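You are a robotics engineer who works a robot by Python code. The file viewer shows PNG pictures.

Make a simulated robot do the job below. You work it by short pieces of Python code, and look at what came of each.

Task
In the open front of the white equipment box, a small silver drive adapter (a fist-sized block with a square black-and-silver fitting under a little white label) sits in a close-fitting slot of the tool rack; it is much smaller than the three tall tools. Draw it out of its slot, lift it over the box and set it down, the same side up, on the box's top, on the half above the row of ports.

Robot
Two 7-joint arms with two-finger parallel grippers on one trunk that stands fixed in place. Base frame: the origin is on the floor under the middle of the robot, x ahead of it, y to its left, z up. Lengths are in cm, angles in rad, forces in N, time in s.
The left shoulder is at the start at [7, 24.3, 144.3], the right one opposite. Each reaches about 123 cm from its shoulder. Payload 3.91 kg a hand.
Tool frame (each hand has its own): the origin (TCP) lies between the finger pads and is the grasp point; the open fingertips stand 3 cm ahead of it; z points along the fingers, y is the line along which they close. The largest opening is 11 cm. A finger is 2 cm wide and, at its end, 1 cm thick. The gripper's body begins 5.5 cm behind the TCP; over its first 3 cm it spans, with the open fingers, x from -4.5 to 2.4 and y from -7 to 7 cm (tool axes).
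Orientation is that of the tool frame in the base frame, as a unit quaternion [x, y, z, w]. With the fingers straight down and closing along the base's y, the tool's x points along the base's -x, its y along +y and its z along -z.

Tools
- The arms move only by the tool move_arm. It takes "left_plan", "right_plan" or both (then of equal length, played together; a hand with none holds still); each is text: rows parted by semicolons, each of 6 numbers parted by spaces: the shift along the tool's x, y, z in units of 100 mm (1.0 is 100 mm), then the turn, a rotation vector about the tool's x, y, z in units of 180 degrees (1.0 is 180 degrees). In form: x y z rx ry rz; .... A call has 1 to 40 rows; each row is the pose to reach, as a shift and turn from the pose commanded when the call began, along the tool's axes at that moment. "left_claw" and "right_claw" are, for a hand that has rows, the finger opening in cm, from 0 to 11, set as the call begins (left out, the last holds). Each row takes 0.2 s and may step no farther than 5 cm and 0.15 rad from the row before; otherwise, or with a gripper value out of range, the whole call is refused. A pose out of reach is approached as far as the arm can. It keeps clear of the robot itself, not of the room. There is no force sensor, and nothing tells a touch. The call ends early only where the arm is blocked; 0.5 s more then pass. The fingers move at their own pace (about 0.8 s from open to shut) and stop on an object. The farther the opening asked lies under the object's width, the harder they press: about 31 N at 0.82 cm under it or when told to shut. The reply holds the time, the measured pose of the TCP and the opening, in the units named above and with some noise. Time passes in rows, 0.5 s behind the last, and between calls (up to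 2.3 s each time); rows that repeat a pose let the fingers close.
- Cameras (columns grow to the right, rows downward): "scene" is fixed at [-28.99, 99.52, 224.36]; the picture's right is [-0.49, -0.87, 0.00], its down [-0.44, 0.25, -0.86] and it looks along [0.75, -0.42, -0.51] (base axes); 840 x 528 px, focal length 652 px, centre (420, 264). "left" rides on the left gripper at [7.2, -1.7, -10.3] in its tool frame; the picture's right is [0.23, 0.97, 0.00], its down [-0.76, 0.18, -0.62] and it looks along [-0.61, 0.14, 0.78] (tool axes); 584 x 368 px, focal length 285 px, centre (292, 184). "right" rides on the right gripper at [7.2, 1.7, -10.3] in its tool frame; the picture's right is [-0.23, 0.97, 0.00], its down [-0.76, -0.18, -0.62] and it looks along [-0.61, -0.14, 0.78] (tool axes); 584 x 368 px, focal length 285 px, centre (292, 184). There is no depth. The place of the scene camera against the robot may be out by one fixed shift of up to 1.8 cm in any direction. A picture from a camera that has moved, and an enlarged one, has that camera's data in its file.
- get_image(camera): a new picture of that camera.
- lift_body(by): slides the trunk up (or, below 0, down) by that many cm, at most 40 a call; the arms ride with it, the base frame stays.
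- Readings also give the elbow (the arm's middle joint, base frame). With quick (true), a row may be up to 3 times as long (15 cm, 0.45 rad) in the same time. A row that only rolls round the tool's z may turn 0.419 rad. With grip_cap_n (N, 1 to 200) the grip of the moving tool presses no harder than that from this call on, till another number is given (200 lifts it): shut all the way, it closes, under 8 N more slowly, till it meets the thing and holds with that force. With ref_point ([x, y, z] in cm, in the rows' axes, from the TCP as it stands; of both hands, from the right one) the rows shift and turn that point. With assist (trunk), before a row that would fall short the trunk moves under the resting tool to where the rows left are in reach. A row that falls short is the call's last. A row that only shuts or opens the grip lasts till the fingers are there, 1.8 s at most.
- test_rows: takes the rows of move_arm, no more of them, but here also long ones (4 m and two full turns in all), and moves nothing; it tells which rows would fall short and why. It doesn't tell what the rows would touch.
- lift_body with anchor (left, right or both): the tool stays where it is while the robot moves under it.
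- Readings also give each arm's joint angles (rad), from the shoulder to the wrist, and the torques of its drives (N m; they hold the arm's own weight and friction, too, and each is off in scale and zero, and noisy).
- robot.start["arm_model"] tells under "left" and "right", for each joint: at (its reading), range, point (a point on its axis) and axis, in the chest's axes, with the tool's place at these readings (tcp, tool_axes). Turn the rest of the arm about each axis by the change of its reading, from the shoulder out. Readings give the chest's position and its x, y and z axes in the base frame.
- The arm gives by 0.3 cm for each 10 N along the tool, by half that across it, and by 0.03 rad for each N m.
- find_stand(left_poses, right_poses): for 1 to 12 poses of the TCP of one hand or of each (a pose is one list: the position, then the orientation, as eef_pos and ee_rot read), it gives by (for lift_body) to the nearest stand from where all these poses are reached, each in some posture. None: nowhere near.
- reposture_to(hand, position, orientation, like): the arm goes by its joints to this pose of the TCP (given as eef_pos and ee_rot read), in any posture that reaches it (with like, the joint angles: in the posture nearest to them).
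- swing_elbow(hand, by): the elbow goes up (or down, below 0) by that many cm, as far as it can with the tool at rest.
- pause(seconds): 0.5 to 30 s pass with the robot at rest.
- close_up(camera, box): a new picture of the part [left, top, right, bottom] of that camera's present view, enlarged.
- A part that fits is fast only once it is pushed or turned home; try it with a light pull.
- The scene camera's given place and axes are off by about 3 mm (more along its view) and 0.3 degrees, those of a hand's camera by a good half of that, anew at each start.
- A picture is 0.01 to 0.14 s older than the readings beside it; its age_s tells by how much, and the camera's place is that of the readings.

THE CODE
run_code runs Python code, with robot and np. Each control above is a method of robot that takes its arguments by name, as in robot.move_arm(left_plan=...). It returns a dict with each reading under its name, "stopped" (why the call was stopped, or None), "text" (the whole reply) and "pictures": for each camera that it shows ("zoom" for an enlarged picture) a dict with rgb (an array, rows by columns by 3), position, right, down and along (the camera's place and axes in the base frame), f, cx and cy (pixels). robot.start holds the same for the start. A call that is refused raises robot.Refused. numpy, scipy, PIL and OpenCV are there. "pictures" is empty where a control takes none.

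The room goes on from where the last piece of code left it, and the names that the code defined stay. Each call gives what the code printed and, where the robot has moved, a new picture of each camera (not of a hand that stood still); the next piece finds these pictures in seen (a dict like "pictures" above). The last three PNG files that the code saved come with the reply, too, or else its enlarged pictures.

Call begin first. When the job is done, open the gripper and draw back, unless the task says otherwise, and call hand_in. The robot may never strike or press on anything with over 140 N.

Request:
begin()

```text
The code runs in /workdir/runs/start0.
clock: 0.0
left_eef_pos: [49.38, 63.85, 189.94]
left_ee_rot: [0.0, 1.0, 0.0, 0.0]
left_grip_width: 10.98
left_joint angles: [2.576, -0.168, 1.56, 1.333, 0.611, 1.913, 1.789]
left_joint torques: [30.69, -8.72, -10.78, -12.42, 0.13, -0.1, 0.15]
left_elbow: [35.92, 19.09, 189.92]
right_eef_pos: [62.95, 12.5, 197.73]
right_ee_rot: [0.0, 1.0, 0.0, 0.0]
right_grip_width: 11.01
right_joint angles: [2.74, -0.049, -2.162, 0.841, -0.34, 2.0, -2.344]
right_joint torques: [34.32, 14.05, 1.67, -12.93, 0.07, 0.3, -0.38]
right_elbow: [29.79, -18.36, 192.96]
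trunk travel left (down, up): [-88.8, 5.2]
chest position: [1.05, 0.35, 144.29]
chest axes: [[1.0, 0.0, -0.0075], [0.0, 1.0, -0.0024], [0.0075, 0.0024, 1.0]]
at 0 s; pictures: scene, right, left
```

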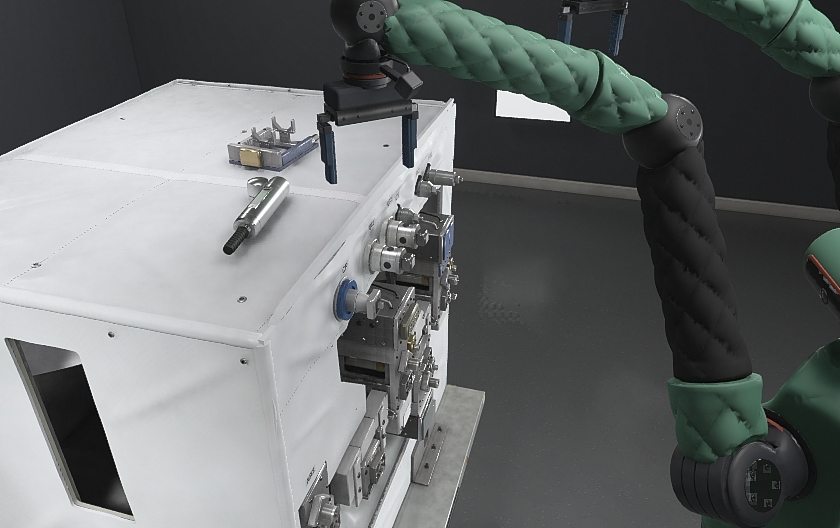

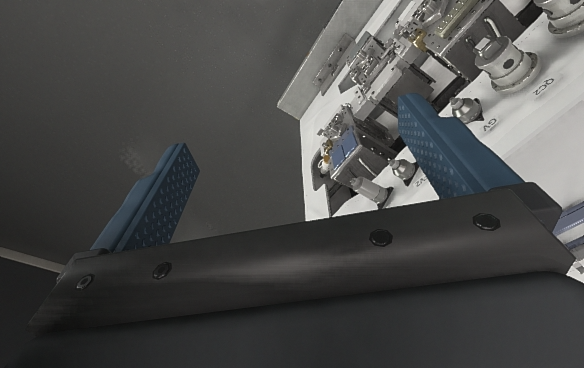

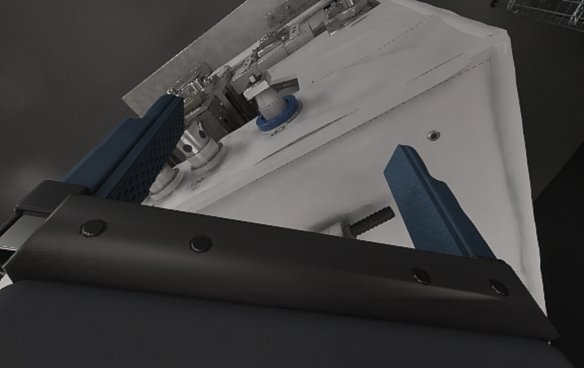

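```python
import json
s=robot.start
for k,v in s.items():
    if k not in('pictures','text'): print(k, v)
for c,p in s['pictures'].items():
    print(c,{k:(np.round(v,3).tolist() if k!='rgb' else v.shape) for k,v in p.items()})
r=robot.close_up(camera='scene',box=[290,150,490,350])
r=robot.close_up(camera='scene',box=[290,300,490,528])
```

```text
stopped None
clock 0.0
left_eef_pos [49.38, 63.85, 189.94]
left_ee_rot [0.0, 1.0, 0.0, 0.0]
left_grip_width 10.98
left_joint angles [2.576, -0.168, 1.56, 1.333, 0.611, 1.913, 1.789]
left_joint torques [30.69, -8.72, -10.78, -12.42, 0.13, -0.1, 0.15]
left_elbow [35.92, 19.09, 189.92]
right_eef_pos [62.95, 12.5, 197.73]
right_ee_rot [0.0, 1.0, 0.0, 0.0]
right_grip_width 11.01
right_joint angles [2.74, -0.049, -2.162, 0.841, -0.34, 2.0, -2.344]
right_joint torques [34.32, 14.05, 1.67, -12.93, 0.07, 0.3, -0.38]
right_elbow [29.79, -18.36, 192.96]
trunk travel left (down, up) [-88.8, 5.2]
chest position [1.05, 0.35, 144.29]
chest axes [[1.0, 0.0, -0.0075], [0.0, 1.0, -0.0024], [0.0075, 0.0024, 1.0]]
arm_model {'left': {'at': [2.57611, -0.16755, 1.55963, 1.33361, 0.61069, 1.91253, 1.78879], 'range': [[-1.15192, 2.96706], [-0.40143, 2.56563], [-2.56563, 2.56563], [0.03491, 2.51327], [-2.86234, 2.86234], [-2.00713, 2.00713], [-3.00197, 3.00197]], 'point': [[5.91, 15.24, 0.16], [5.91, 23.91, 0.18], [14.38, 21.17, 13.74], [34.44, 18.43, 45.94], [39.44, 31.63, 54.29], [46.21, 62.81, 65.9], [46.29, 62.83, 60.4]], 'axis': [[0.0, -1.0, -0.0024], [-0.8483, -0.0013, 0.5295], [-0.5221, 0.1688, -0.836], [-0.8492, -0.0122, 0.5279], [-0.1994, -0.9183, -0.342], [-0.9761, 0.217, -0.0133], [-0.0146, -0.0044, 0.9999]], 'slides': [False, False, False, False, False, False, False], 'tcp': [46.49, 62.89, 46.91], 'tool_axes': [[-0.9999, 0.0007, -0.0146],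 [0.0006, 1.0, 0.0044], [0.0146, 0.0044, -0.9999]]}, 'right': {'at': [2.73947, -0.04922, -2.16316, 0.84142, -0.34086, 1.99997, -2.34328], 'range': [[-1.15192, 2.96706], [-0.40143, 2.56563], [-2.56563, 2.56563], [0.03491, 2.51327], [-2.86234, 2.86234], [-2.00713, 2.00713], [-3.00197, 3.00197]], 'point': [[5.91, -15.93, 0.08], [5.91, -24.59, 0.06], [12.14, -23.83, 15.02], [28.54, -18.97, 49.0], [38.4, -10.52, 59.01], [59.74, 11.53, 73.53], [59.82, 11.55, 68.03]], 'axis': [[0.0, -1.0, -0.0024], [0.9231, 0.0009, -0.3845], [0.384, 0.047, 0.9221], [-0.7764, 0.557, 0.2949], [0.6285, 0.6495, 0.4279], [-0.7161, 0.698, -0.0077], [0.0146, 0.004, -0.9999]], 'slides': [False, False, False, False, False, False, False], 'tcp': [60.02, 11.61, 54.53], 'tool_axes': [[-0.9999, 0.0, -0.0146], [-0.0001, 1.0, 0.004], [0.0146, 0.004, -0.9999]]}}
scene {'position': [-28.99, 99.52, 224.36], 'right': [-0.488, -0.873, 0.0], 'down': [-0.442, 0.247, -0.862], 'along': [0.753, -0.42, -0.507], 'f': 651.5, 'cx': 420.0, 'cy': 264.0, 'age_s': 0.137, 'rgb': (528, 840, 3)}
right {'position': [55.85, 14.28, 207.99], 'right': [0.228, 0.974, 0.0], 'down': [0.761, -0.178, 0.624], 'along': [0.607, -0.142, -0.782], 'f': 284.7, 'cx': 292.0, 'cy': 184.0, 'age_s': 0.137, 'rgb': (368, 584, 3)}
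left {'position': [42.11, 62.16, 200.54], 'right': [-0.227, 0.974, -0.001], 'down': [0.762, 0.178, 0.622], 'along': [0.606, 0.141, -0.783], 'f': 284.7, 'cx': 292.0, 'cy': 184.0, 'age_s': 0.127, 'rgb': (368, 584, 3)}
at 0 s; pictures: 002_zoom.png, 003_zoom.png
```

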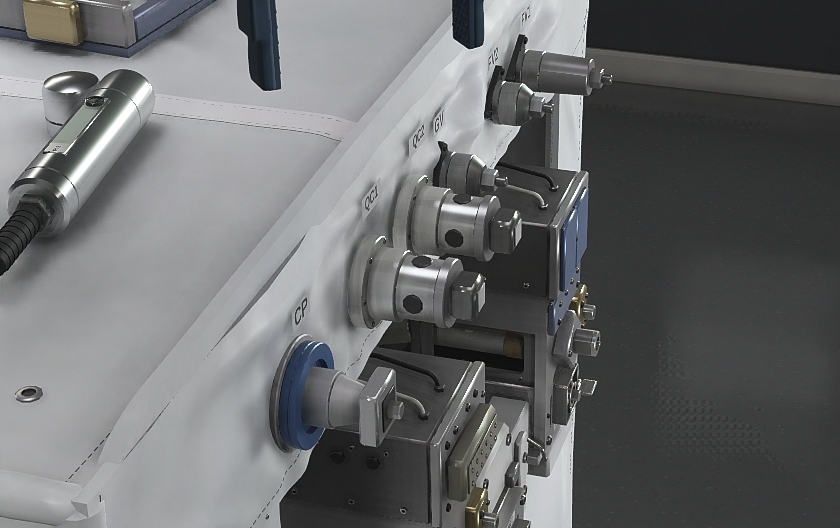

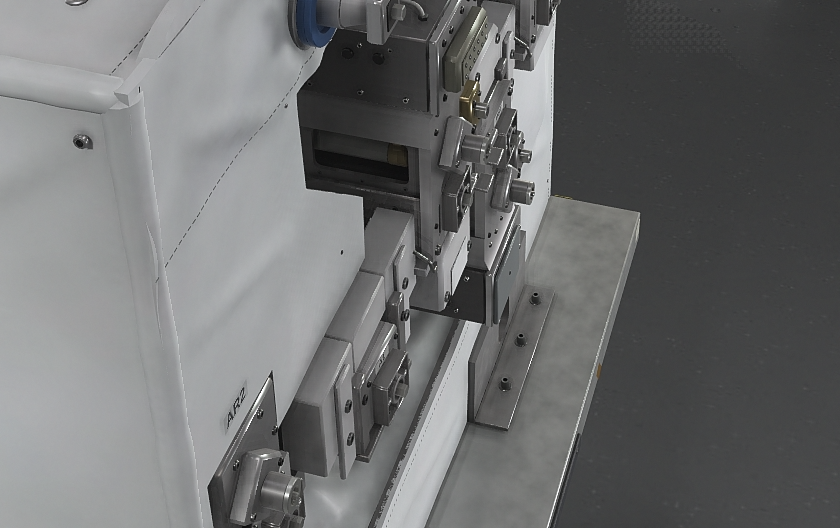

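```python
from scipy.spatial.transform import Rotation as Rot
from PIL import Image, ImageDraw
np.set_printoptions(precision=2,suppress=True,linewidth=150)
def ray(p,u,v):
    d=np.array(p['along'])+np.array(p['right'])*(u-p['cx'])/p['f']+np.array(p['down'])*(v-p['cy'])/p['f']
    return np.array(p['position'],float),d/np.linalg.norm(d)
def tri(*obs):
    A=np.zeros((3,3));b=np.zeros(3);rs=[]
    for p,u,v in obs:
        o,d=ray(p,u,v);M=np.eye(3)-np.outer(d,d);A+=M;b+=M@o;rs.append((o,M))
    x=np.linalg.solve(A,b)
    return x,np.array([np.linalg.norm(M@(x-o)) for o,M in rs])
def proj(p,x):
    d=np.array(x,float)-np.array(p['position']);z=d@np.array(p['along'])
    return np.array([p['cx']+p['f']*(d@np.array(p['right']))/z,p['cy']+p['f']*(d@np.array(p['down']))/z])
def hit(p,u,v,n,x0):
    o,d=ray(p,u,v);n=np.array(n,float);t=(np.array(x0)-o)@n/(d@n);return o+t*d
P0=robot.start['pictures'];S,L,R=P0['scene'],P0['left'],P0['right']
print('corner',tri((S,263,337),(L,506,31)))
print('screw',tri((S,242,299),(L,433,135)))
print('CP tip',tri((S,383,305),(L,253,78)))
print('QC2 tip',tri((S,425,237),(R,478,44)))
print('hose end',tri((S,227,250),(L,391,213)))
zt=tri((S,242,299),(L,433,135))[0][2]
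for nm,uv in dict(c0=(263,337),c1=(455,101),c2=(178,80),seam0=(362,199),seam1=(20,157),left=(0,290),tool=(270,160),cyl=(265,205)).items():
    print(nm,hit(S,*uv,[0,0,1],[0,0,zt]))
```

```text
corner (array([ 43.03,  83.17, 171.  ]), array([0.46, 0.46]))
screw (array([ 54.82,  82.83, 170.16]), array([0.46, 0.46]))
CP tip (array([ 55.68,  59.74, 161.31]), array([0.16, 0.16]))
QC2 tip (array([ 73.23,  40.39, 160.72]), array([0.97, 0.97]))
hose end (array([ 65.93,  81.79, 172.78]), array([0.46, 0.46]))
c0 [ 44.72  83.16 170.16]
c1 [126.88   1.04 170.16]
c2 [188.93  65.42 170.16]
seam0 [ 79.24  52.23 170.16]
seam1 [137.92 110.69 170.16]
left [ 76.09 114.79 170.16]
tool [108.36  61.55 170.16]
cyl [ 85.89  69.83 170.16]
at 0 s; pictures: none, as the robot has not moved
```

```python
from scipy.optimize import least_squares
C0=np.array([43.5,83.2,0]);U=np.array([1,-1,0])/2**.5;N=np.array([-1,-1,0])/2**.5;Z=np.array([0,0,1.])
def W(u,n,z): return C0+u*U+n*N+z*Z
def B(x): x=np.array(x)-C0; return np.array([x@U,x@N,x[2]])
AM=robot.start['arm_model']
st=dict(robot.start)
def upd(r):
    for k,v in r.items():
        if k not in('pictures','text'): st[k]=v
    return r
def fk(h,q,chest=None):
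    m=AM[h];T=np.eye(4);pts=[]
    for i in range(7):
        a=np.array(m['axis'][i]);a=a/np.linalg.norm(a);p=np.array(m['point'][i])
        pts.append(T[:3,:3]@p+T[:3,3])
        Rm=Rot.from_rotvec(a*(q[i]-m['at'][i])).as_matrix();Ti=np.eye(4);Ti[:3,:3]=Rm;Ti[:3,3]=p-Rm@p;T=T@Ti
    tcp=T[:3,:3]@np.array(m['tcp'])+T[:3,3];Rt=T[:3,:3]@np.array(m['tool_axes']).T
    Rc=np.array(st['chest axes']).T;pc=np.array(st['chest position'] if chest is None else chest)
    return Rc@tcp+pc,Rc@Rt,np.array([Rc@p+pc for p in pts])
for h in('left','right'):
    p,Rm,pts=fk(h,st[h+'_joint angles']);print(p,st[h+'_eef_pos']);print(Rm);print(pts)
def ik(h,p,Rm,q0,chest=None,w=0.02):
    rg=np.array(AM[h]['range'])
    def f(q):
        a,b,_=fk(h,q,chest);return np.r_[a-p,30*Rot.from_matrix(b@Rm.T).as_rotvec(),w*(q-q0)]
    r=least_squares(f,np.clip(q0,rg[:,0]+.02,rg[:,1]-.02),bounds=(rg[:,0]+.01,rg[:,1]-.01))
    return r.x,np.linalg.norm(r.fun[:6])
def ori(pitch=0,yaw=0,roll=0):
    # fingers into the box (-N), tool x up; pitch>0 = fingers down; yaw>0 = to the left (about +z); degrees
    R0=np.array([Z,U,-N]).T
    return Rot.from_rotvec(Z*np.radians(yaw)).as_matrix()@R0@Rot.from_rotvec([0,-np.radians(pitch),0]).as_matrix()@Rot.from_rotvec([0,0,np.radians(roll)]).as_matrix()
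print(np.linalg.det(ori()),ori(30))
for n in (0,5,10): print(n,B(hit(S,378,466,N,W(0,n,0))), B(hit(S,325,515,N,W(0,n,0))))
for x in ([55.68,59.74,161.31],[73.23,40.39,160.72],st['left_eef_pos'],st['right_eef_pos']):print(B(x))
```

```text
[ 47.94  63.31 190.72] [49.38, 63.85, 189.94]
[[-1.    0.    0.01]
 [ 0.    1.    0.  ]
 [-0.01  0.   -1.  ]]
[[  6.96  15.59 144.37]
 [  6.96  24.26 144.37]
 [ 15.53  21.55 157.87]
 [ 35.84  18.87 189.92]
 [ 40.92  32.08 198.21]
 [ 47.8   63.27 209.72]
 [ 47.84  63.28 204.22]]
[ 61.41  12.11 198.41] [62.95, 12.5, 197.73]
[[-1.   -0.    0.01]
 [-0.    1.    0.  ]
 [-0.01  0.   -1.  ]]
[[  6.96 -15.58 144.36]
 [  6.96 -24.24 144.36]
 [ 13.29 -23.45 159.28]
 [ 29.93 -18.51 193.14]
 [ 39.85 -10.04 203.07]
 [ 61.27  12.05 217.41]
 [ 61.31  12.07 211.91]]
0.9999999999999999 [[ 0.35  0.71  0.61]
 [ 0.35 -0.71  0.61]
 [ 0.87  0.   -0.5 ]]
0 [ 40.38  -0.   103.45] [ 11.39   0.   120.93]
5 [ 27.39   5.   118.68] [  2.05   5.   133.95]
10 [ 14.4  10.  133.9] [ -7.29  10.   146.97]
[ 25.2    7.98 161.31]
[ 51.29   9.25 160.72]
[ 17.84   9.52 189.94]
[ 63.75  36.24 197.73]
at 0 s; pictures: none, as the robot has not moved
```

```python
from scipy.spatial.transform import Slerp
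cmd={h:(np.array(st[h+'_eef_pos']),Rot.from_quat(st[h+'_ee_rot']).as_matrix()) for h in('left','right')}
def meas(h): return np.array(st[h+'_eef_pos']),Rot.from_quat(st[h+'_ee_rot']).as_matrix()
def path(p0,R0,wps,ds=3.5,da=0.11):
    out=[]
    for p,Rm in wps:
        p=np.array(p,float);a=Rot.from_matrix(R0.T@Rm).as_rotvec()
        n=max(1,int(np.ceil(max(np.linalg.norm(p-p0)/ds,np.linalg.norm(a)/da))))
        for i in range(1,n+1): out.append((p0+(p-p0)*i/n,R0@Rot.from_rotvec(a*i/n).as_matrix()))
        p0,R0=p,Rm
    return out
def rows(p0,R0,ps):
    return '; '.join(' '.join('%.5f'%v for v in np.r_[R0.T@(p-p0)/10,Rot.from_matrix(R0.T@Rm).as_rotvec()/np.pi]) for p,Rm in ps)
def show(h):
    p,Rm=meas(h);print(h,'B',B(p),'cmd',B(cmd[h][0]),'rot err',np.degrees(Rot.from_matrix(cmd[h][1].T@Rm).as_rotvec()),'w',st[h+'_grip_width'],'q',st[h+'_joint angles'],'tq',st[h+'_joint torques'],'elbowB',B(st[h+'_elbow']),'t',st['clock'])
def go(h,wps,ds=3.5,da=0.11,claw=None,**kw):
    ps=path(*cmd[h],wps,ds,da);r=None
    while ps:
        seg,ps=ps[:40],ps[40:]
        a={h+'_plan':rows(*cmd[h],seg)};a.update(kw)
        if claw is not None:a[h+'_claw']=claw
        r=upd(robot.move_arm(**a))
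        if r['stopped'] or np.linalg.norm(meas(h)[0]-seg[-1][0])>1.5:
            print('STOP',r['stopped'],r['text']);cmd[h]=meas(h);break
        cmd[h]=seg[-1]
    show(h);return r
def test(h,wps):
    ps=path(*cmd[h],wps,8,0.3)[:40]
    print(robot.test_rows(**{h+'_plan':rows(*cmd[h],ps)})['text'])
wps=[(W(62,38,196),ori(90)),(W(60,40,178),ori(45)),(W(60,40,158),ori(0,10))]
test('right',wps)
q=np.array(st['right_joint angles'])
for p,Rm in path(*cmd['right'],wps,8,.4):
    q,e=ik('right',p,Rm,q);print(B(p),q,round(e,2),B(fk('right',q)[2][3]))
```

```text
every row is in reach
[ 63.45  36.53 197.44] [ 2.75 -0.08 -2.26  0.83 -0.27  1.98 -2.  ] 0.0 [ 60.88  80.77 193.16]
[ 63.16  36.83 197.15] [ 2.79 -0.1  -2.35  0.86 -0.19  1.96 -1.65] 0.0 [ 58.97  81.43 193.82]
[ 62.87  37.12 196.87] [ 2.84 -0.13 -2.45  0.88 -0.11  1.94 -1.3 ] 0.0 [ 56.85  81.91 194.35]
[ 62.58  37.41 196.58] [ 2.87 -0.16 -2.54  0.9  -0.02  1.93 -0.96] 0.0 [ 54.53  82.2  194.71]
[ 62.29  37.71 196.29] [ 2.89 -0.16 -2.56  0.93 -0.01  1.92 -0.57] 0.0 [ 53.97  82.68 194.94]
[ 62.  38. 196.] [ 2.9  -0.16 -2.56  0.95 -0.    1.9  -0.18] 0.0 [ 53.69  83.19 195.16]
[ 61.33  38.67 190.  ] [ 2.96  0.03 -2.37  1.3  -0.14  1.46 -0.05] 0.0 [ 58.35  92.26 197.09]
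[ 60.67  39.33 184.  ] [ 2.96  0.19 -2.25  1.6  -0.32  1.05  0.1 ] 0.0 [ 64.12  98.62 196.64]
[ 60.  40. 178.] [ 2.96  0.3  -2.22  1.86 -0.54  0.65  0.3 ] 0.0 [ 67.79 102.7  195.61]
[ 60.    40.   171.33] [ 2.96  0.33 -2.29  2.08 -0.97  0.2   0.66] 0.0 [ 69.   103.73 195.15]
[ 60.    40.   164.67] [ 2.96  0.24 -2.43  2.25 -0.34 -0.36 -0.01] 0.0 [ 66.52 100.51 196.02]
[ 60.  40. 158.] [ 2.77  0.23 -2.45  2.35 -0.42 -0.84 -0.13] 0.0 [ 72.59  93.31 192.97]
at 0 s; pictures: scene
```

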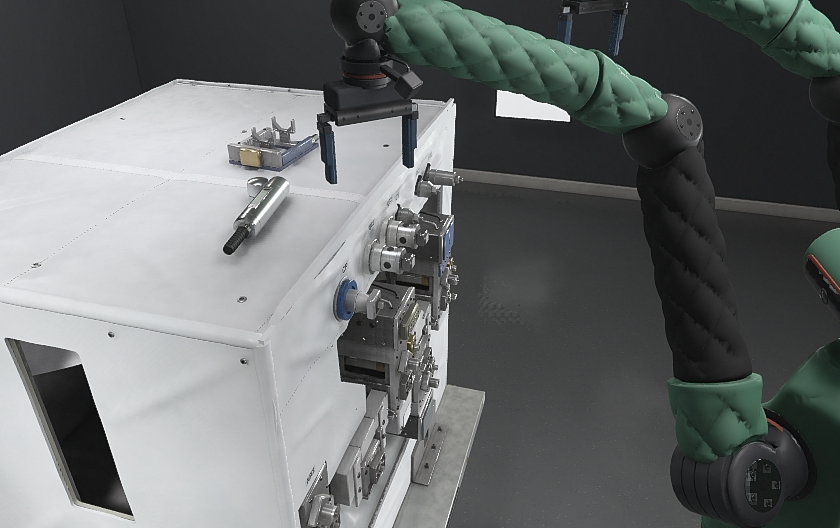

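```python
r=go('right',wps)
V1=r['pictures']['right']
```

```text
right B [ 60.38  39.97 157.92] cmd [ 60.  40. 158.] rot err [-0.06 -0.07 -0.14] w 11.01 q [1.916, 0.634, -1.566, 2.37, -2.857, 0.771, 1.642] tq [42.97, -3.32, 13.22, -4.26, -0.62, 0.43, -0.29] elbowB [101.14  92.05 159.66] t 9.3
Traceback (most recent call last):
  File "code5", line 2, in <module>
    V1=r['pictures']['right']
       ~~~~~~~~~~~~~^^^^^^^^^
KeyError: 'right'
at 9 s; pictures: scene, right
```

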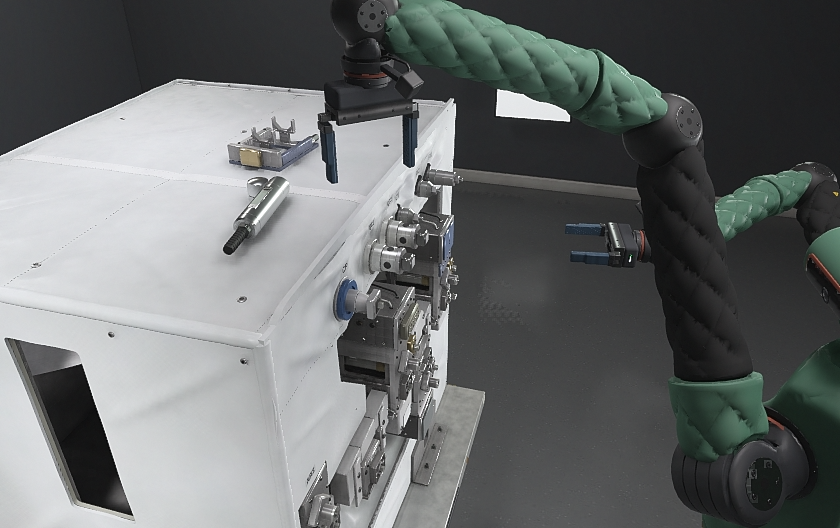

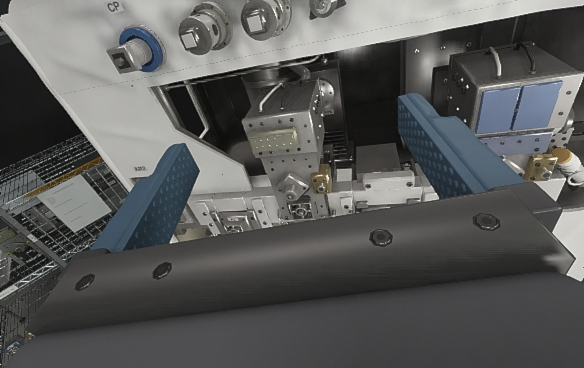

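```python
V1=seen['right']
r=go('right',[(W(58,40,128),ori(0,10))])
V2=robot.get_image(camera='right')['pictures']['right']
r=robot.close_up(camera='right',box=[120,60,420,250])
```

```text
right B [ 57.69  40.38 128.3 ] cmd [ 58.  40. 128.] rot err [ 0.05 -0.   -0.18] w 11.01 q [0.398, 0.3, -0.819, 2.372, -2.869, 0.785, 0.297] tq [29.54, -0.83, 5.06, 13.03, -0.16, -0.71, -0.31] elbowB [75.67 95.2  96.87] t 12.6
at 13 s; pictures: scene, right, 010_zoom.png
```

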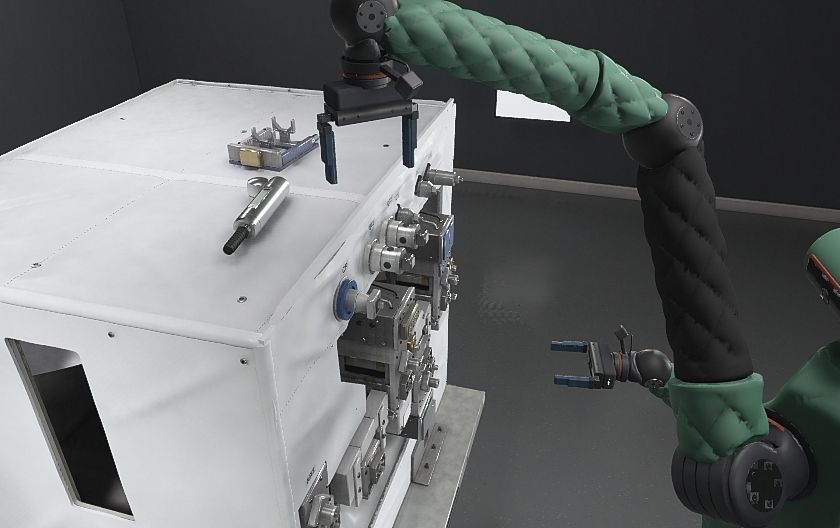

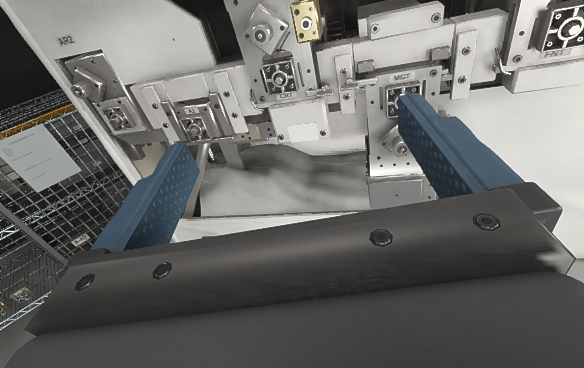

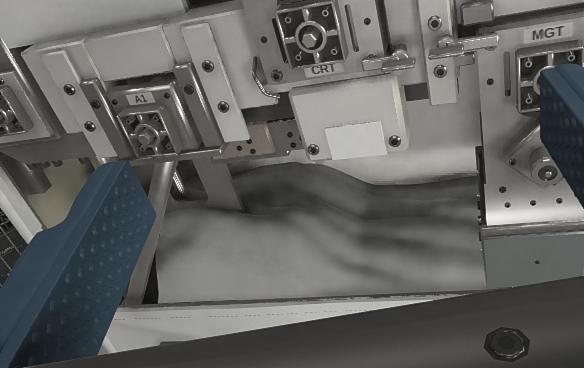

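```python
x,e=tri((V2,194,131),(S,380,468));print(B(x),e)
x,e=tri((V2,194,131),(V1,235,228));print(B(x),e)
x,e=tri((V2,281,78),(V1,301,213));print('CRT',B(x),e)
r=go('right',[(W(32,30,126),ori(0,0))])
V3=robot.get_image(camera='right')['pictures']['right']
r=robot.close_up(camera='right',box=[200,60,400,200])
```

```text
[ 29.29   5.17 114.78] [1.02 1.02]
[ 26.95   2.91 112.8 ] [0.22 0.22]
CRT [ 48.24   6.63 121.43] [0.23 0.23]
STOP None clock: 14.6
left_eef_pos: [49.39, 63.58, 189.99]
left_ee_rot: [0.001, 1.0, -0.001, -0.001]
left_grip_width: 10.98
left_joint angles: [2.573, -0.169, 1.56, 1.333, 0.613, 1.913, 1.791]
left_joint torques: [31.86, -8.19, -10.94, -12.45, -0.06, -0.11, 0.11]
left_elbow: [35.88, 18.62, 189.66]
right_eef_pos: [53.31, 20.28, 127.54]
right_ee_rot: [0.634, 0.315, 0.633, -0.312]
right_grip_width: 11.01
right_joint angles: [0.086, -0.101, -0.696, 2.339, -2.869, 0.918, -0.197]
right_joint torques: [18.68, -16.07, -2.47, 15.01, 0.17, -0.59, -0.47]
right_elbow: [14.41, -16.16, 91.11]
right hand out of reach, approached as far as the arm can: row 3 (row 3: the arm would meet the robot's body; short by 3.4 cm and 0.017 rad)
right joints allow a turn about the tool's z of: [0.0, -2.793]
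trunk travel left (down, up): [-88.8, 5.2]
chest position: [0.9, 0.3, 144.27]
chest axes: [[1.0, -0.0001, -0.0062], [0.0001, 1.0, -0.0021], [0.0062, 0.0021, 1.0]]
right B [ 51.43  37.55 127.54] cmd [ 51.43  37.55 127.54] rot err [0. 0. 0.] w 11.01 q [0.086, -0.101, -0.696, 2.339, -2.869, 0.918, -0.197] tq [18.68, -16.07, -2.47, 15.01, 0.17, -0.59, -0.47] elbowB [49.69 90.83 91.11] t 14.6
at 15 s; pictures: scene, right, 014_zoom.png
```

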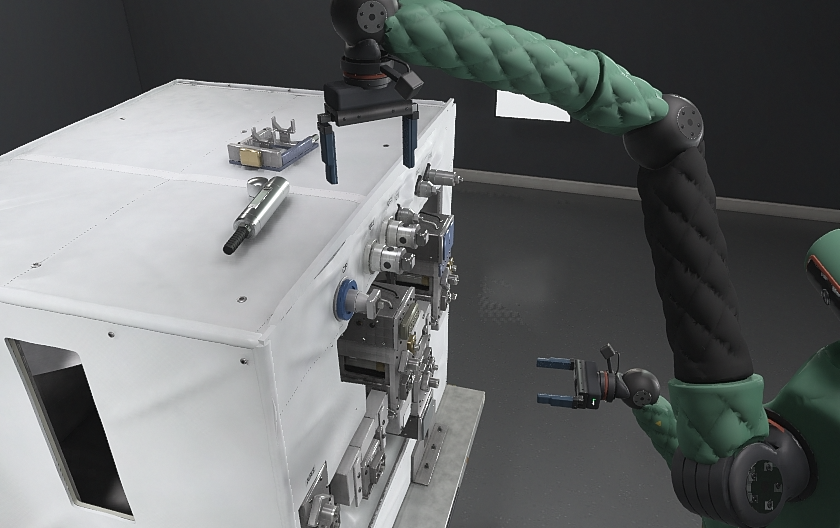

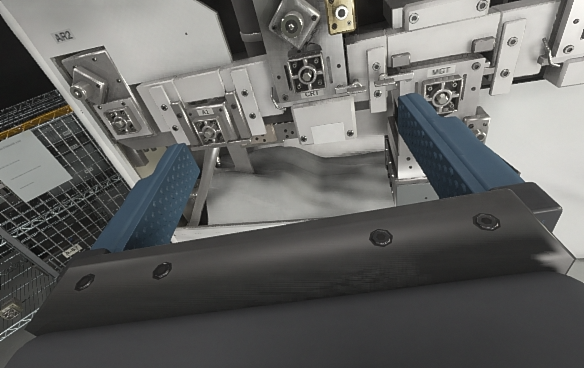

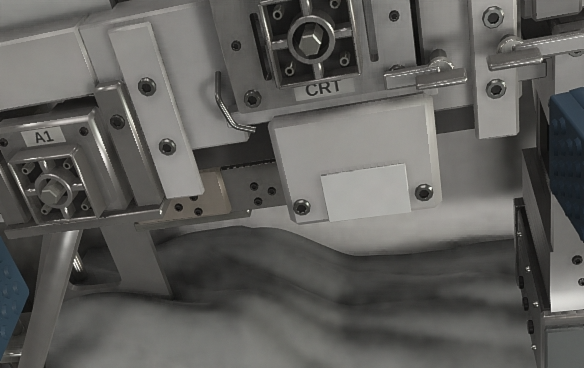

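```python
x,e=tri((V2,194,131),(V1,235,228),(V3,208,131));print(B(x),e)
rng=np.random.default_rng(0)
def sols(h,p,Rm,n=25,chest=None):
    rg=np.array(AM[h]['range']);out=[]
    for i in range(n):
        q,e=ik(h,p,Rm,rng.uniform(rg[:,0],rg[:,1]),chest,w=0.01)
        if e<.1: out.append((q,B(fk(h,q,chest)[2][3]),min((q-rg[:,0]).min(),(rg[:,1]-q).min())))
    return sorted(out,key=lambda t:-t[2])
for pos in [(27,4,113),(27,22,120),(27,22,150),(27,18,182),(25,-10,176)]:
    print(pos)
    for q,el,m in sols('left',W(*pos),ori(0))[:7]: print('  ',q,el,round(m,2))
```

```text
[ 27.37   3.37 113.33] [0.38 0.17 0.28]
(27, 4, 113)
   [-0.14  0.18  0.41  2.16 -0.61 -0.72 -2.42] [ 5.34 62.63 91.41] 0.35
   [-0.32  0.93 -0.    2.16 -0.68 -1.25 -1.63] [-19.55  41.44 112.69] 0.35
   [ 0.62  1.45 -1.27  2.16 -0.47 -1.59 -1.11] [-17.05  25.2  136.71] 0.35
   [ 0.63  1.45 -1.29  2.16 -0.47 -1.59 -1.11] [-17.01  25.16 136.78] 0.35
   [ 1.25  1.44 -1.94  2.16 -0.43 -1.63 -1.04] [-15.26  23.45 139.85] 0.35
   [-0.12  0.14  0.43  2.16  2.56  0.69  0.66] [ 7.43 63.46 90.97] 0.31
   [ 1.45  1.43 -2.16  2.16  2.73  1.64  2.14] [-14.48  22.8  141.03] 0.14
(27, 22, 120)
(27, 22, 150)
(27, 18, 182)
   [ 1.45 -0.05  0.35  2.29 -0.75 -1.75  2.49] [ 55.21  30.61 141.13] 0.22
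   [ 0.36  2.08  0.35  2.29 -2.29  1.58  1.41] [-21.81  39.18 171.1 ] 0.22
   [ 0.46  2.33  0.12  2.29  0.94 -1.36 -1.56] [-21.37  49.71 179.53] 0.22
   [ 0.47  2.34  0.12  2.29 -2.2   1.35  1.59] [-21.29  50.   179.76] 0.22
   [ 0.47  2.35  0.11  2.29  0.94 -1.34 -1.55] [-21.15  50.59 180.19] 0.22
   [ 2.57  1.35 -1.68  2.29  0.64 -1.88 -2.06] [-14.8   24.8  157.28] 0.13
   [ 2.39  1.35 -1.48  2.29  0.61 -1.9  -2.1 ] [-13.61  23.6  155.96] 0.1
(25, -10, 176)
   [ 1.43  1.39 -0.76  1.88  0.35 -1.39 -2.23] [-12.57  21.46 145.34] 0.62
   [ 1.3   0.13  0.6   1.88 -0.42 -1.33  2.65] [ 46.1   24.14 133.2 ] 0.35
   [ 1.3   0.14  0.59  1.88 -0.42 -1.33  2.66] [ 45.81  23.99 133.  ] 0.34
   [ 1.01  0.98 -0.01  1.88  0.1  -1.49 -2.68] [  3.34  16.49 131.49] 0.32
   [ 1.53 -0.11  0.87  1.88 -0.55 -1.16  2.32] [ 56.41  31.79 144.37] 0.29
   [ 1.25  0.21  0.54  1.88 -0.38 -1.37  2.74] [ 42.63  22.47 131.12] 0.26
   [ 1.57 -0.15  0.93  1.88  2.57  1.13 -0.89] [ 57.6   33.26 146.77] 0.25
at 15 s; pictures: none, as the robot has not moved
```

```python
for pos in [(27,4,113),(27,22,120),(27,22,150),(27,18,182),(30,-10,176)]:
    print(pos)
    for q,el,m in sols('right',W(*pos),ori(0),20)[:8]: print('  ',q,el,round(m,2))
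```

```text
(27, 4, 113)
   [ 0.61 -0.39 -1.28  1.28 -0.77 -0.63 -1.96] [ 53.39  64.78 105.03] 0.01
   [ 1.19 -0.39 -1.86  1.28 -0.45 -0.99 -1.3 ] [ 64.82  53.36 125.37] 0.01
   [ 1.19 -0.39 -1.86  1.28 -0.45 -0.99 -1.3 ] [ 64.82  53.36 125.37] 0.01
   [ 0.61 -0.39 -1.28  1.28  2.37  0.64  1.18] [ 53.4   64.77 105.03] 0.01
   [ 1.19 -0.39 -1.86  1.28 -0.45 -0.99 -1.3 ] [ 64.82  53.36 125.37] 0.01
   [ 0.61 -0.39 -1.28  1.28 -0.77 -0.63 -1.96] [ 53.39  64.78 105.03] 0.01
   [ 0.61 -0.39 -1.28  1.28 -0.77 -0.63 -1.96] [ 53.39  64.78 105.03] 0.01
(27, 22, 120)
   [ 0.62 -0.17 -1.43  1.83  2.53  0.99  1.05] [ 62.8   70.86 101.8 ] 0.23
   [ 0.58 -0.18 -1.4   1.83 -0.61 -0.97 -2.13] [ 61.61  71.69 100.87] 0.22
   [ 0.57 -0.18 -1.39  1.83 -0.62 -0.96 -2.15] [ 61.07  72.04 100.49] 0.22
   [ 0.55 -0.19 -1.38  1.83 -0.62 -0.95 -2.17] [60.2 72.6 99.9] 0.22
   [ 1.2  -0.21 -1.82  1.83 -0.41 -1.3  -1.5 ] [ 74.04  57.4  124.86] 0.2
   [ 0.25 -0.27 -1.19  1.83 -0.62 -0.76 -2.52] [47.52 79.3  95.16] 0.13
   [ 1.67 -0.39 -2.1   1.83 -0.14 -1.45 -0.99] [ 67.84  50.82 147.22] 0.01
   [ 1.67 -0.39 -2.1   1.83 -0.14 -1.45 -0.99] [ 67.84  50.82 147.22] 0.01
(27, 22, 150)
   [ 2.15 -0.26 -1.77  1.93  0.3  -1.27 -1.06] [ 68.22  58.99 171.97] 0.14
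   [ 1.   -0.38 -1.19  1.93 -0.2  -1.34 -2.29] [ 63.51  55.87 119.16] 0.03
   [ 0.96 -0.39 -1.18  1.93 -0.21 -1.33 -2.33] [ 62.06  56.28 117.72] 0.01
   [ 0.96 -0.39 -1.18  1.93 -0.21 -1.33 -2.33] [ 62.06  56.28 117.72] 0.01
   [ 2.59 -0.39 -1.97  1.93  0.41 -1.11 -0.58] [ 52.04  66.34 185.17] 0.01
   [ 2.13 -0.26 -1.76  1.93 -2.85  1.28  2.06] [ 68.76  58.7  171.15] 0.01
(27, 18, 182)
   [ 2.03 -0.25 -1.18  1.58  0.56 -1.2  -1.82] [ 70.44  58.02 168.72] 0.15
   [ 1.8  -0.37 -0.98  1.58 -2.75  1.32  1.07] [ 67.94  52.57 157.79] 0.03
   [ 1.76 -0.39 -0.95  1.58  0.35 -1.34 -2.12] [ 67.09  51.81 155.94] 0.01
(30, -10, 176)
at 15 s; pictures: none, as the robot has not moved
```

```python
Z3=robot.close_up(camera='right',box=[150,75,270,165])['pictures']['zoom']
ZS=robot.close_up(camera='scene',box=[305,420,445,508])['pictures']['zoom']
print({k:v for k,v in Z3.items() if k!='rgb'})
x,e=tri((V2,45,123),(V1,66,177),(V3,45,136));print('paper',B(x),e)
```

```text
{'position': array([ 48.43,  11.14, 134.84]), 'right': array([ 0.78, -0.59, -0.22]), 'down': array([-0.52, -0.39, -0.76]), 'along': array([ 0.36,  0.7 , -0.61]), 'f': 1164.0, 'cx': 627.3, 'cy': 445.7, 'age_s': 0.131}
paper [-86.78 -47.78 101.14] [2.07 6.21 5.14]
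at 15 s; pictures: 016_zoom.png, 017_zoom.png
```

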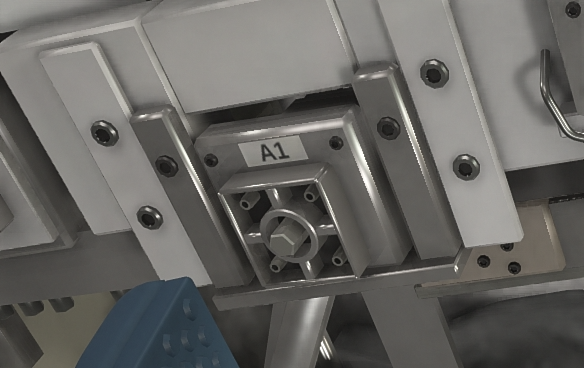

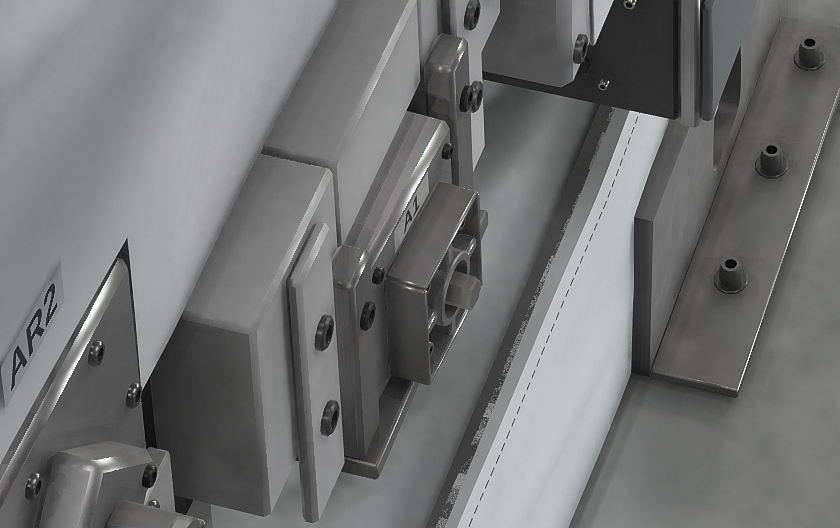

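```python
for a,b in [((220,190),(428,292)),((325,172),(477,193)),((265,288),(431,383)),((286,240),(474,293)),((211,160),(379,275)),((336,143),(448,151))]:
    x,e=tri((Z3,*a),(ZS,*b));print(B(x),e)
wps=[(W(60,40,128),ori(0,12)),(W(68,34,124),ori(-5,35))]
test('right',wps)
r=go('right',wps)
Z4=robot.get_image(camera='right')['pictures']['right']
print(proj(Z4,W(27.4,3,113.3)))
```

```text
[ 27.08   5.   117.27] [0.7 0.7]
[ 32.     5.09 117.27] [0.6 0.6]
[ 27.09   5.04 112.5 ] [0.84 0.84]
[ 29.48   5.83 114.93] [0.69 0.69]
[ 26.45   3.49 118.15] [0.83 0.83]
[ 32.55   3.91 118.15] [0.85 0.85]
every row is in reach
right B [ 67.87  34.22 123.88] cmd [ 68.  34. 124.] rot err [-0.4   0.09  0.26] w 11.01 q [0.421, 0.279, -0.578, 2.012, -1.623, 0.747, -0.759] tq [35.34, 0.61, 5.6, 15.87, 0.67, -0.49, -0.42] elbowB [76.33 93.98 97.8 ] t 16.4
[237.52 109.21]
at 16 s; pictures: scene, right
```

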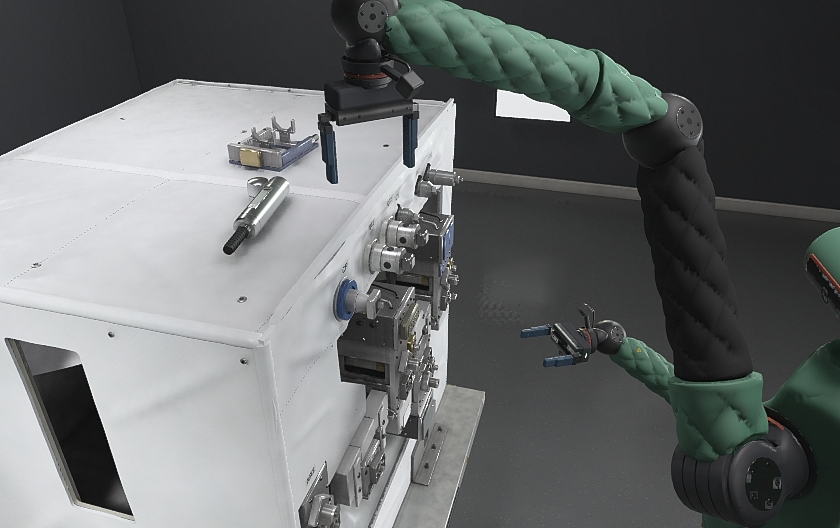

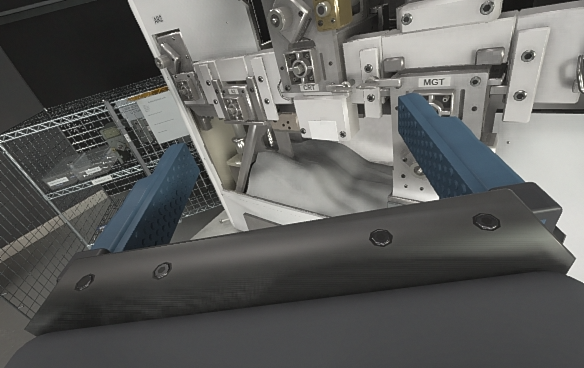

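```python
Z4=robot.close_up(camera='right',box=[185,60,305,150])['pictures']['zoom']
wps=[(W(60,30,104),ori(-28,33))]
test('right',wps)
r=go('right',wps)
V5=robot.get_image(camera='right')['pictures']['right']
def zoom(cam,x,w=110):
    p=robot.get_image(camera=cam)['pictures'][cam];c=proj(p,x);H,Wd=p['rgb'].shape[:2];h=w*H/Wd
    l=int(np.clip(c[0]-w/2,0,Wd-w));t=int(np.clip(c[1]-h/2,0,H-h))
    return robot.close_up(camera=cam,box=[l,t,int(l+w),int(t+h)])['pictures']['zoom']
Z5=zoom('right',W(27.4,0,113),130)
```

```text
every row is in reach
right B [ 59.82  30.   104.13] cmd [ 60.  30. 104.] rot err [-0.01  0.   -0.03] w 11.01 q [0.098, -0.073, -0.449, 1.618, -1.1, 0.916, -1.752] tq [25.01, -12.47, -2.16, 19.91, 0.88, 0.57, -0.43] elbowB [52.13 91.97 91.13] t 18.8
at 19 s; pictures: scene, right, 022_zoom.png, 027_zoom.png
```

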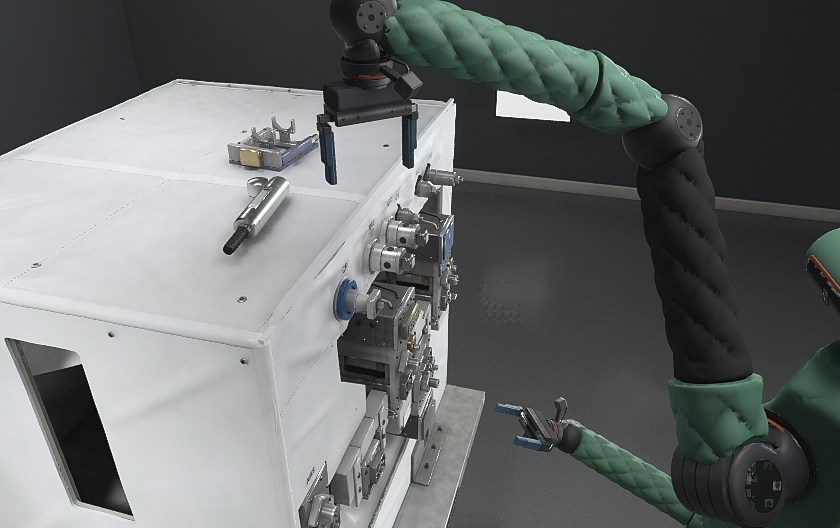

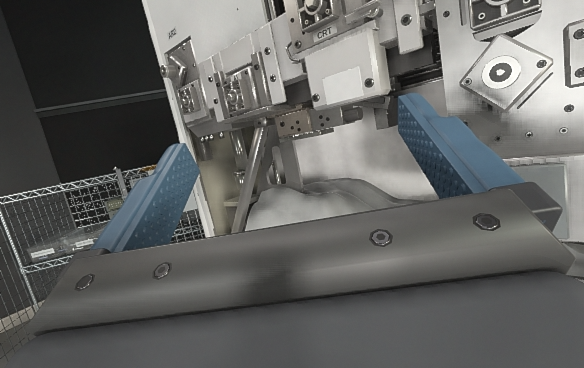

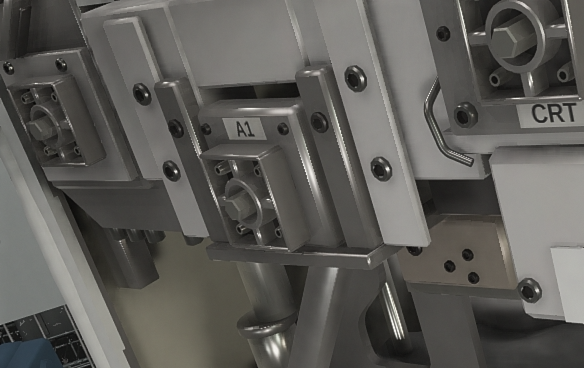

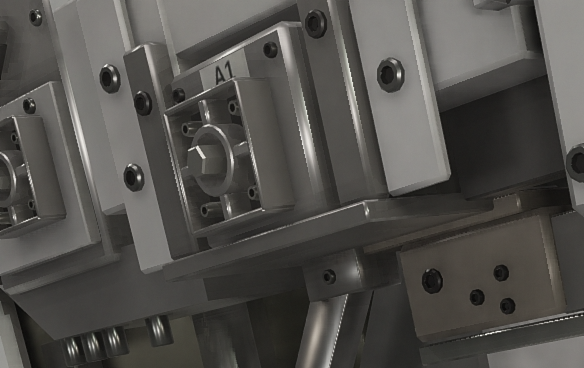

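```python
F={'TL':[(220,190),(200,155),(163,112)],'TR':[(325,172),(259,158),(235,83)],'BR':[(361,270),(283,250),(263,210)],'BL':[(265,288),(229,243),(193,236)],
'sL':[(211,160),(207,129),(179,95)],'sR':[(336,143),(283,128),(270,49)],'rL':[(167,166),(176,128),(142,102)],'rR':[(388,128),(319,121),(316,23)],
'oLT':[(104,133),(141,93),(109,78)],'oLB':[(149,217),(171,169),(134,177)],'oRB':[(466,167),(380,168),(390,74)],'hex':[(286,240),(232,208),(196,160)],'shelfR':[(457,268),(370,258),(366,205)]}
PT={}
for k,v in F.items():
    x,e=tri((Z3,*v[0]),(Z4,*v[1]),(Z5,*v[2]));PT[k]=x;print(k,B(x),e)
zs=B(PT['shelfR'])[2]-.4
for uv in [(366,213),(490,209),(165,277),(300,268)]: print(B(hit(Z5,*uv,Z,[0,0,zs])))
```

```text
TL [ 26.26   4.86 116.53] [0.09 0.01 0.08]
TR [ 31.17   5.14 116.47] [0.37 0.15 0.26]
BR [ 31.04   5.3  111.8 ] [0.35 0.3  0.2 ]
BL [ 26.15   4.89 111.65] [0.09 0.16 0.09]
sL [ 25.58   3.35 117.34] [0.03 0.01 0.02]
sR [ 31.77   3.79 117.36] [0.03 0.04 0.03]
rL [ 23.68   3.76 117.58] [0.04 0.02 0.03]
rR [ 34.2    3.64 117.57] [0.03 0.05 0.03]
oLT [ 21.1    3.15 119.29] [0.05 0.06 0.04]
oLB [ 21.05   3.07 115.08] [0.04 0.07 0.04]
oRB [ 36.72   3.11 115.08] [0.04 0.05 0.04]
hex [ 28.68   5.85 114.16] [0.19 0.11 0.13]
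shelfR [ 35.13   4.   110.84] [0.03 0.04 0.04]
[ 35.76   4.83 110.44]
[ 33.67  -5.08 110.44]
[ 23.03   4.26 110.44]
[ 19.3   -7.19 110.44]
at 19 s; pictures: none, as the robot has not moved
```

```python
def ik2(h,p,Rm,q0,chest=None,wl=.6,w=.5):
    rg=np.array(AM[h]['range']);mid=rg.mean(1);hw=(rg[:,1]-rg[:,0])/2
    def f(q):
        a,b,_=fk(h,q,chest);return np.r_[5*(a-p),150*Rot.from_matrix(b@Rm.T).as_rotvec(),w*(q-q0),wl*((q-mid)/hw)**4]
    r=least_squares(f,np.clip(q0,rg[:,0]+.02,rg[:,1]-.02),bounds=(rg[:,0]+.01,rg[:,1]-.01))
    return r.x,np.linalg.norm(r.fun[:6])/5
def sim(h,wps,q=None,start=None,chest=None,ds=9,da=.35):
    q=np.array(st[h+'_joint angles']) if q is None else q;rg=np.array(AM[h]['range'])
    for p,Rm in path(*(start or cmd[h]),wps,ds,da):
        q,e=ik2(h,p,Rm,q,chest);pts=fk(h,q,chest)[2]
        print(B(p),q,'e',round(e,2),'m',round(min((q-rg[:,0]).min(),(rg[:,1]-q).min()),2),'el',B(pts[3]))
    return q
ch=np.array(st['chest position'])+[0,0,5]
wps=[(W(5,16,192),ori(90,-45)),(W(-5,20,186),ori(20,-45)),(W(-5,20,125),ori(20,-45)),(W(10,18,114),ori(20,-20)),(W(28.7,19,115),ori(20,0)),(W(28.7,6.5,115),ori(20,0))]
q=sim('left',wps,chest=ch)
```

```text
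[ 16.41  10.24 190.17] [ 2.52 -0.19  1.54  1.45  0.64  1.84  2.08] e 0.0 m 0.17 el [ 42.3   50.   193.18]
[ 14.99  10.96 190.4 ] [ 2.5  -0.18  1.48  1.46  0.66  1.86  2.38] e 0.0 m 0.15 el [ 42.74  49.07 192.53]
[ 13.56  11.68 190.63] [ 2.45 -0.16  1.39  1.47  0.69  1.89  2.65] e 0.0 m 0.11 el [ 43.6   47.2  191.12]
[ 12.13  12.4  190.86] [ 2.37 -0.14  1.26  1.48  0.75  1.95  2.9 ] e 0.0 m 0.06 el [ 44.58  44.22 188.85]
[ 10.71  13.12 191.08] [ 2.22 -0.08  1.04  1.54  0.84  2.    2.99] e 3.21 m 0.01 el [ 46.42  38.71 183.47]
[  9.28  13.84 191.31] [ 2.08 -0.01  0.85  1.63  0.87  2.    2.99] e 9.28 m 0.01 el [ 46.61  33.33 177.89]
[  7.85  14.56 191.54] [1.97 0.09 0.69 1.7  0.84 2.   2.99] e 15.41 m 0.01 el [ 44.7   28.21 172.86]
[  6.43  15.28 191.77] [1.88 0.22 0.55 1.75 0.77 2.   2.99] e 21.33 m 0.01 el [ 40.82  23.24 167.99]
[  5.  16. 192.] [1.78 0.38 0.41 1.79 0.65 2.   2.99] e 26.73 m 0.01 el [ 34.51  18.54 162.99]
[  2.5  17.  190.5] [1.93 0.29 0.55 1.9  0.75 2.   2.99] e 30.49 m 0.01 el [ 36.76  22.1  170.11]
[  0.  18. 189.] [2.13 0.2  0.73 2.01 0.91 2.   2.99] e 33.07 m 0.01 el [ 36.7   27.79 179.63]
[ -2.5  19.  187.5] [2.4  0.15 0.95 2.14 1.13 2.   2.99] e 33.98 m 0.01 el [ 32.15  35.74 190.01]
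[ -5.  20. 186.] [2.7  0.15 1.19 2.25 1.36 2.   2.99] e 33.05 m 0.01 el [ 22.61  44.4  197.81]
[ -5.    20.   177.29] [2.69 0.23 1.25 2.33 1.4  2.   2.99] e 28.26 m 0.01 el [ 20.15  41.19 196.43]
[ -5.    20.   168.57] [2.66 0.31 1.31 2.38 1.44 2.   2.99] e 23.56 m 0.01 el [ 17.6   37.33 194.23]
[ -5.    20.   159.86] [2.61 0.41 1.39 2.41 1.5  2.   2.99] e 19.1 m 0.01 el [ 15.1   33.03 191.06]
[ -5.    20.   151.14] [2.96 0.46 1.57 2.47 1.7  1.51 2.99] e 14.49 m 0.01 el [  2.43  42.06 195.19]
[ -5.    20.   142.43] [2.96 0.59 1.61 2.44 1.71 1.45 2.99] e 10.34 m 0.01 el [ -2.07  38.39 191.31]
[ -5.    20.   133.71] [2.96 0.74 1.64 2.38 1.71 1.4  2.99] e 6.72 m 0.01 el [ -6.73  34.89 186.19]
[ -5.  20. 125.] [2.96 0.89 1.67 2.3  1.7  1.35 2.99] e 3.72 m 0.01 el [-11.28  31.87 179.79]
[  0.    19.33 121.33] [2.96 0.94 1.79 2.33 1.89 1.27 2.99] e 0.31 m 0.01 el [-12.24  30.87 177.66]
[  5.    18.67 117.67] [2.75 1.   2.04 2.38 2.18 1.36 2.89] e 0.0 m 0.11 el [ -9.43  25.95 173.15]
[ 10.  18. 114.] [2.72 1.14 2.24 2.39 2.44 1.38 2.69] e 0.0 m 0.12 el [-12.44  24.71 166.74]
[ 16.23  18.33 114.33] [2.77 1.27 2.41 2.44 2.67 1.43 2.46] e 0.0 m 0.07 el [-15.92  25.18 160.95]
[ 22.47  18.67 114.67] [2.88 1.53 2.54 2.45 2.82 1.54 2.13] e 0.0 m 0.02 el [-20.29  27.11 148.82]
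[ 28.7  19.  115. ] [2.96 1.74 2.56 2.45 2.77 1.65 1.95] e 3.72 m 0.01 el [-20.92  29.43 137.59]
[ 28.7   12.75 115.  ] [2.96 1.62 2.56 2.36 2.81 1.5  2.07] e 5.74 m 0.01 el [-20.78  27.93 143.82]
[ 28.7   6.5 115. ] [2.96 1.53 2.56 2.27 2.84 1.36 2.17] e 7.7 m 0.01 el [-20.3   27.12 148.7 ]
at 19 s; pictures: none, as the robot has not moved
```

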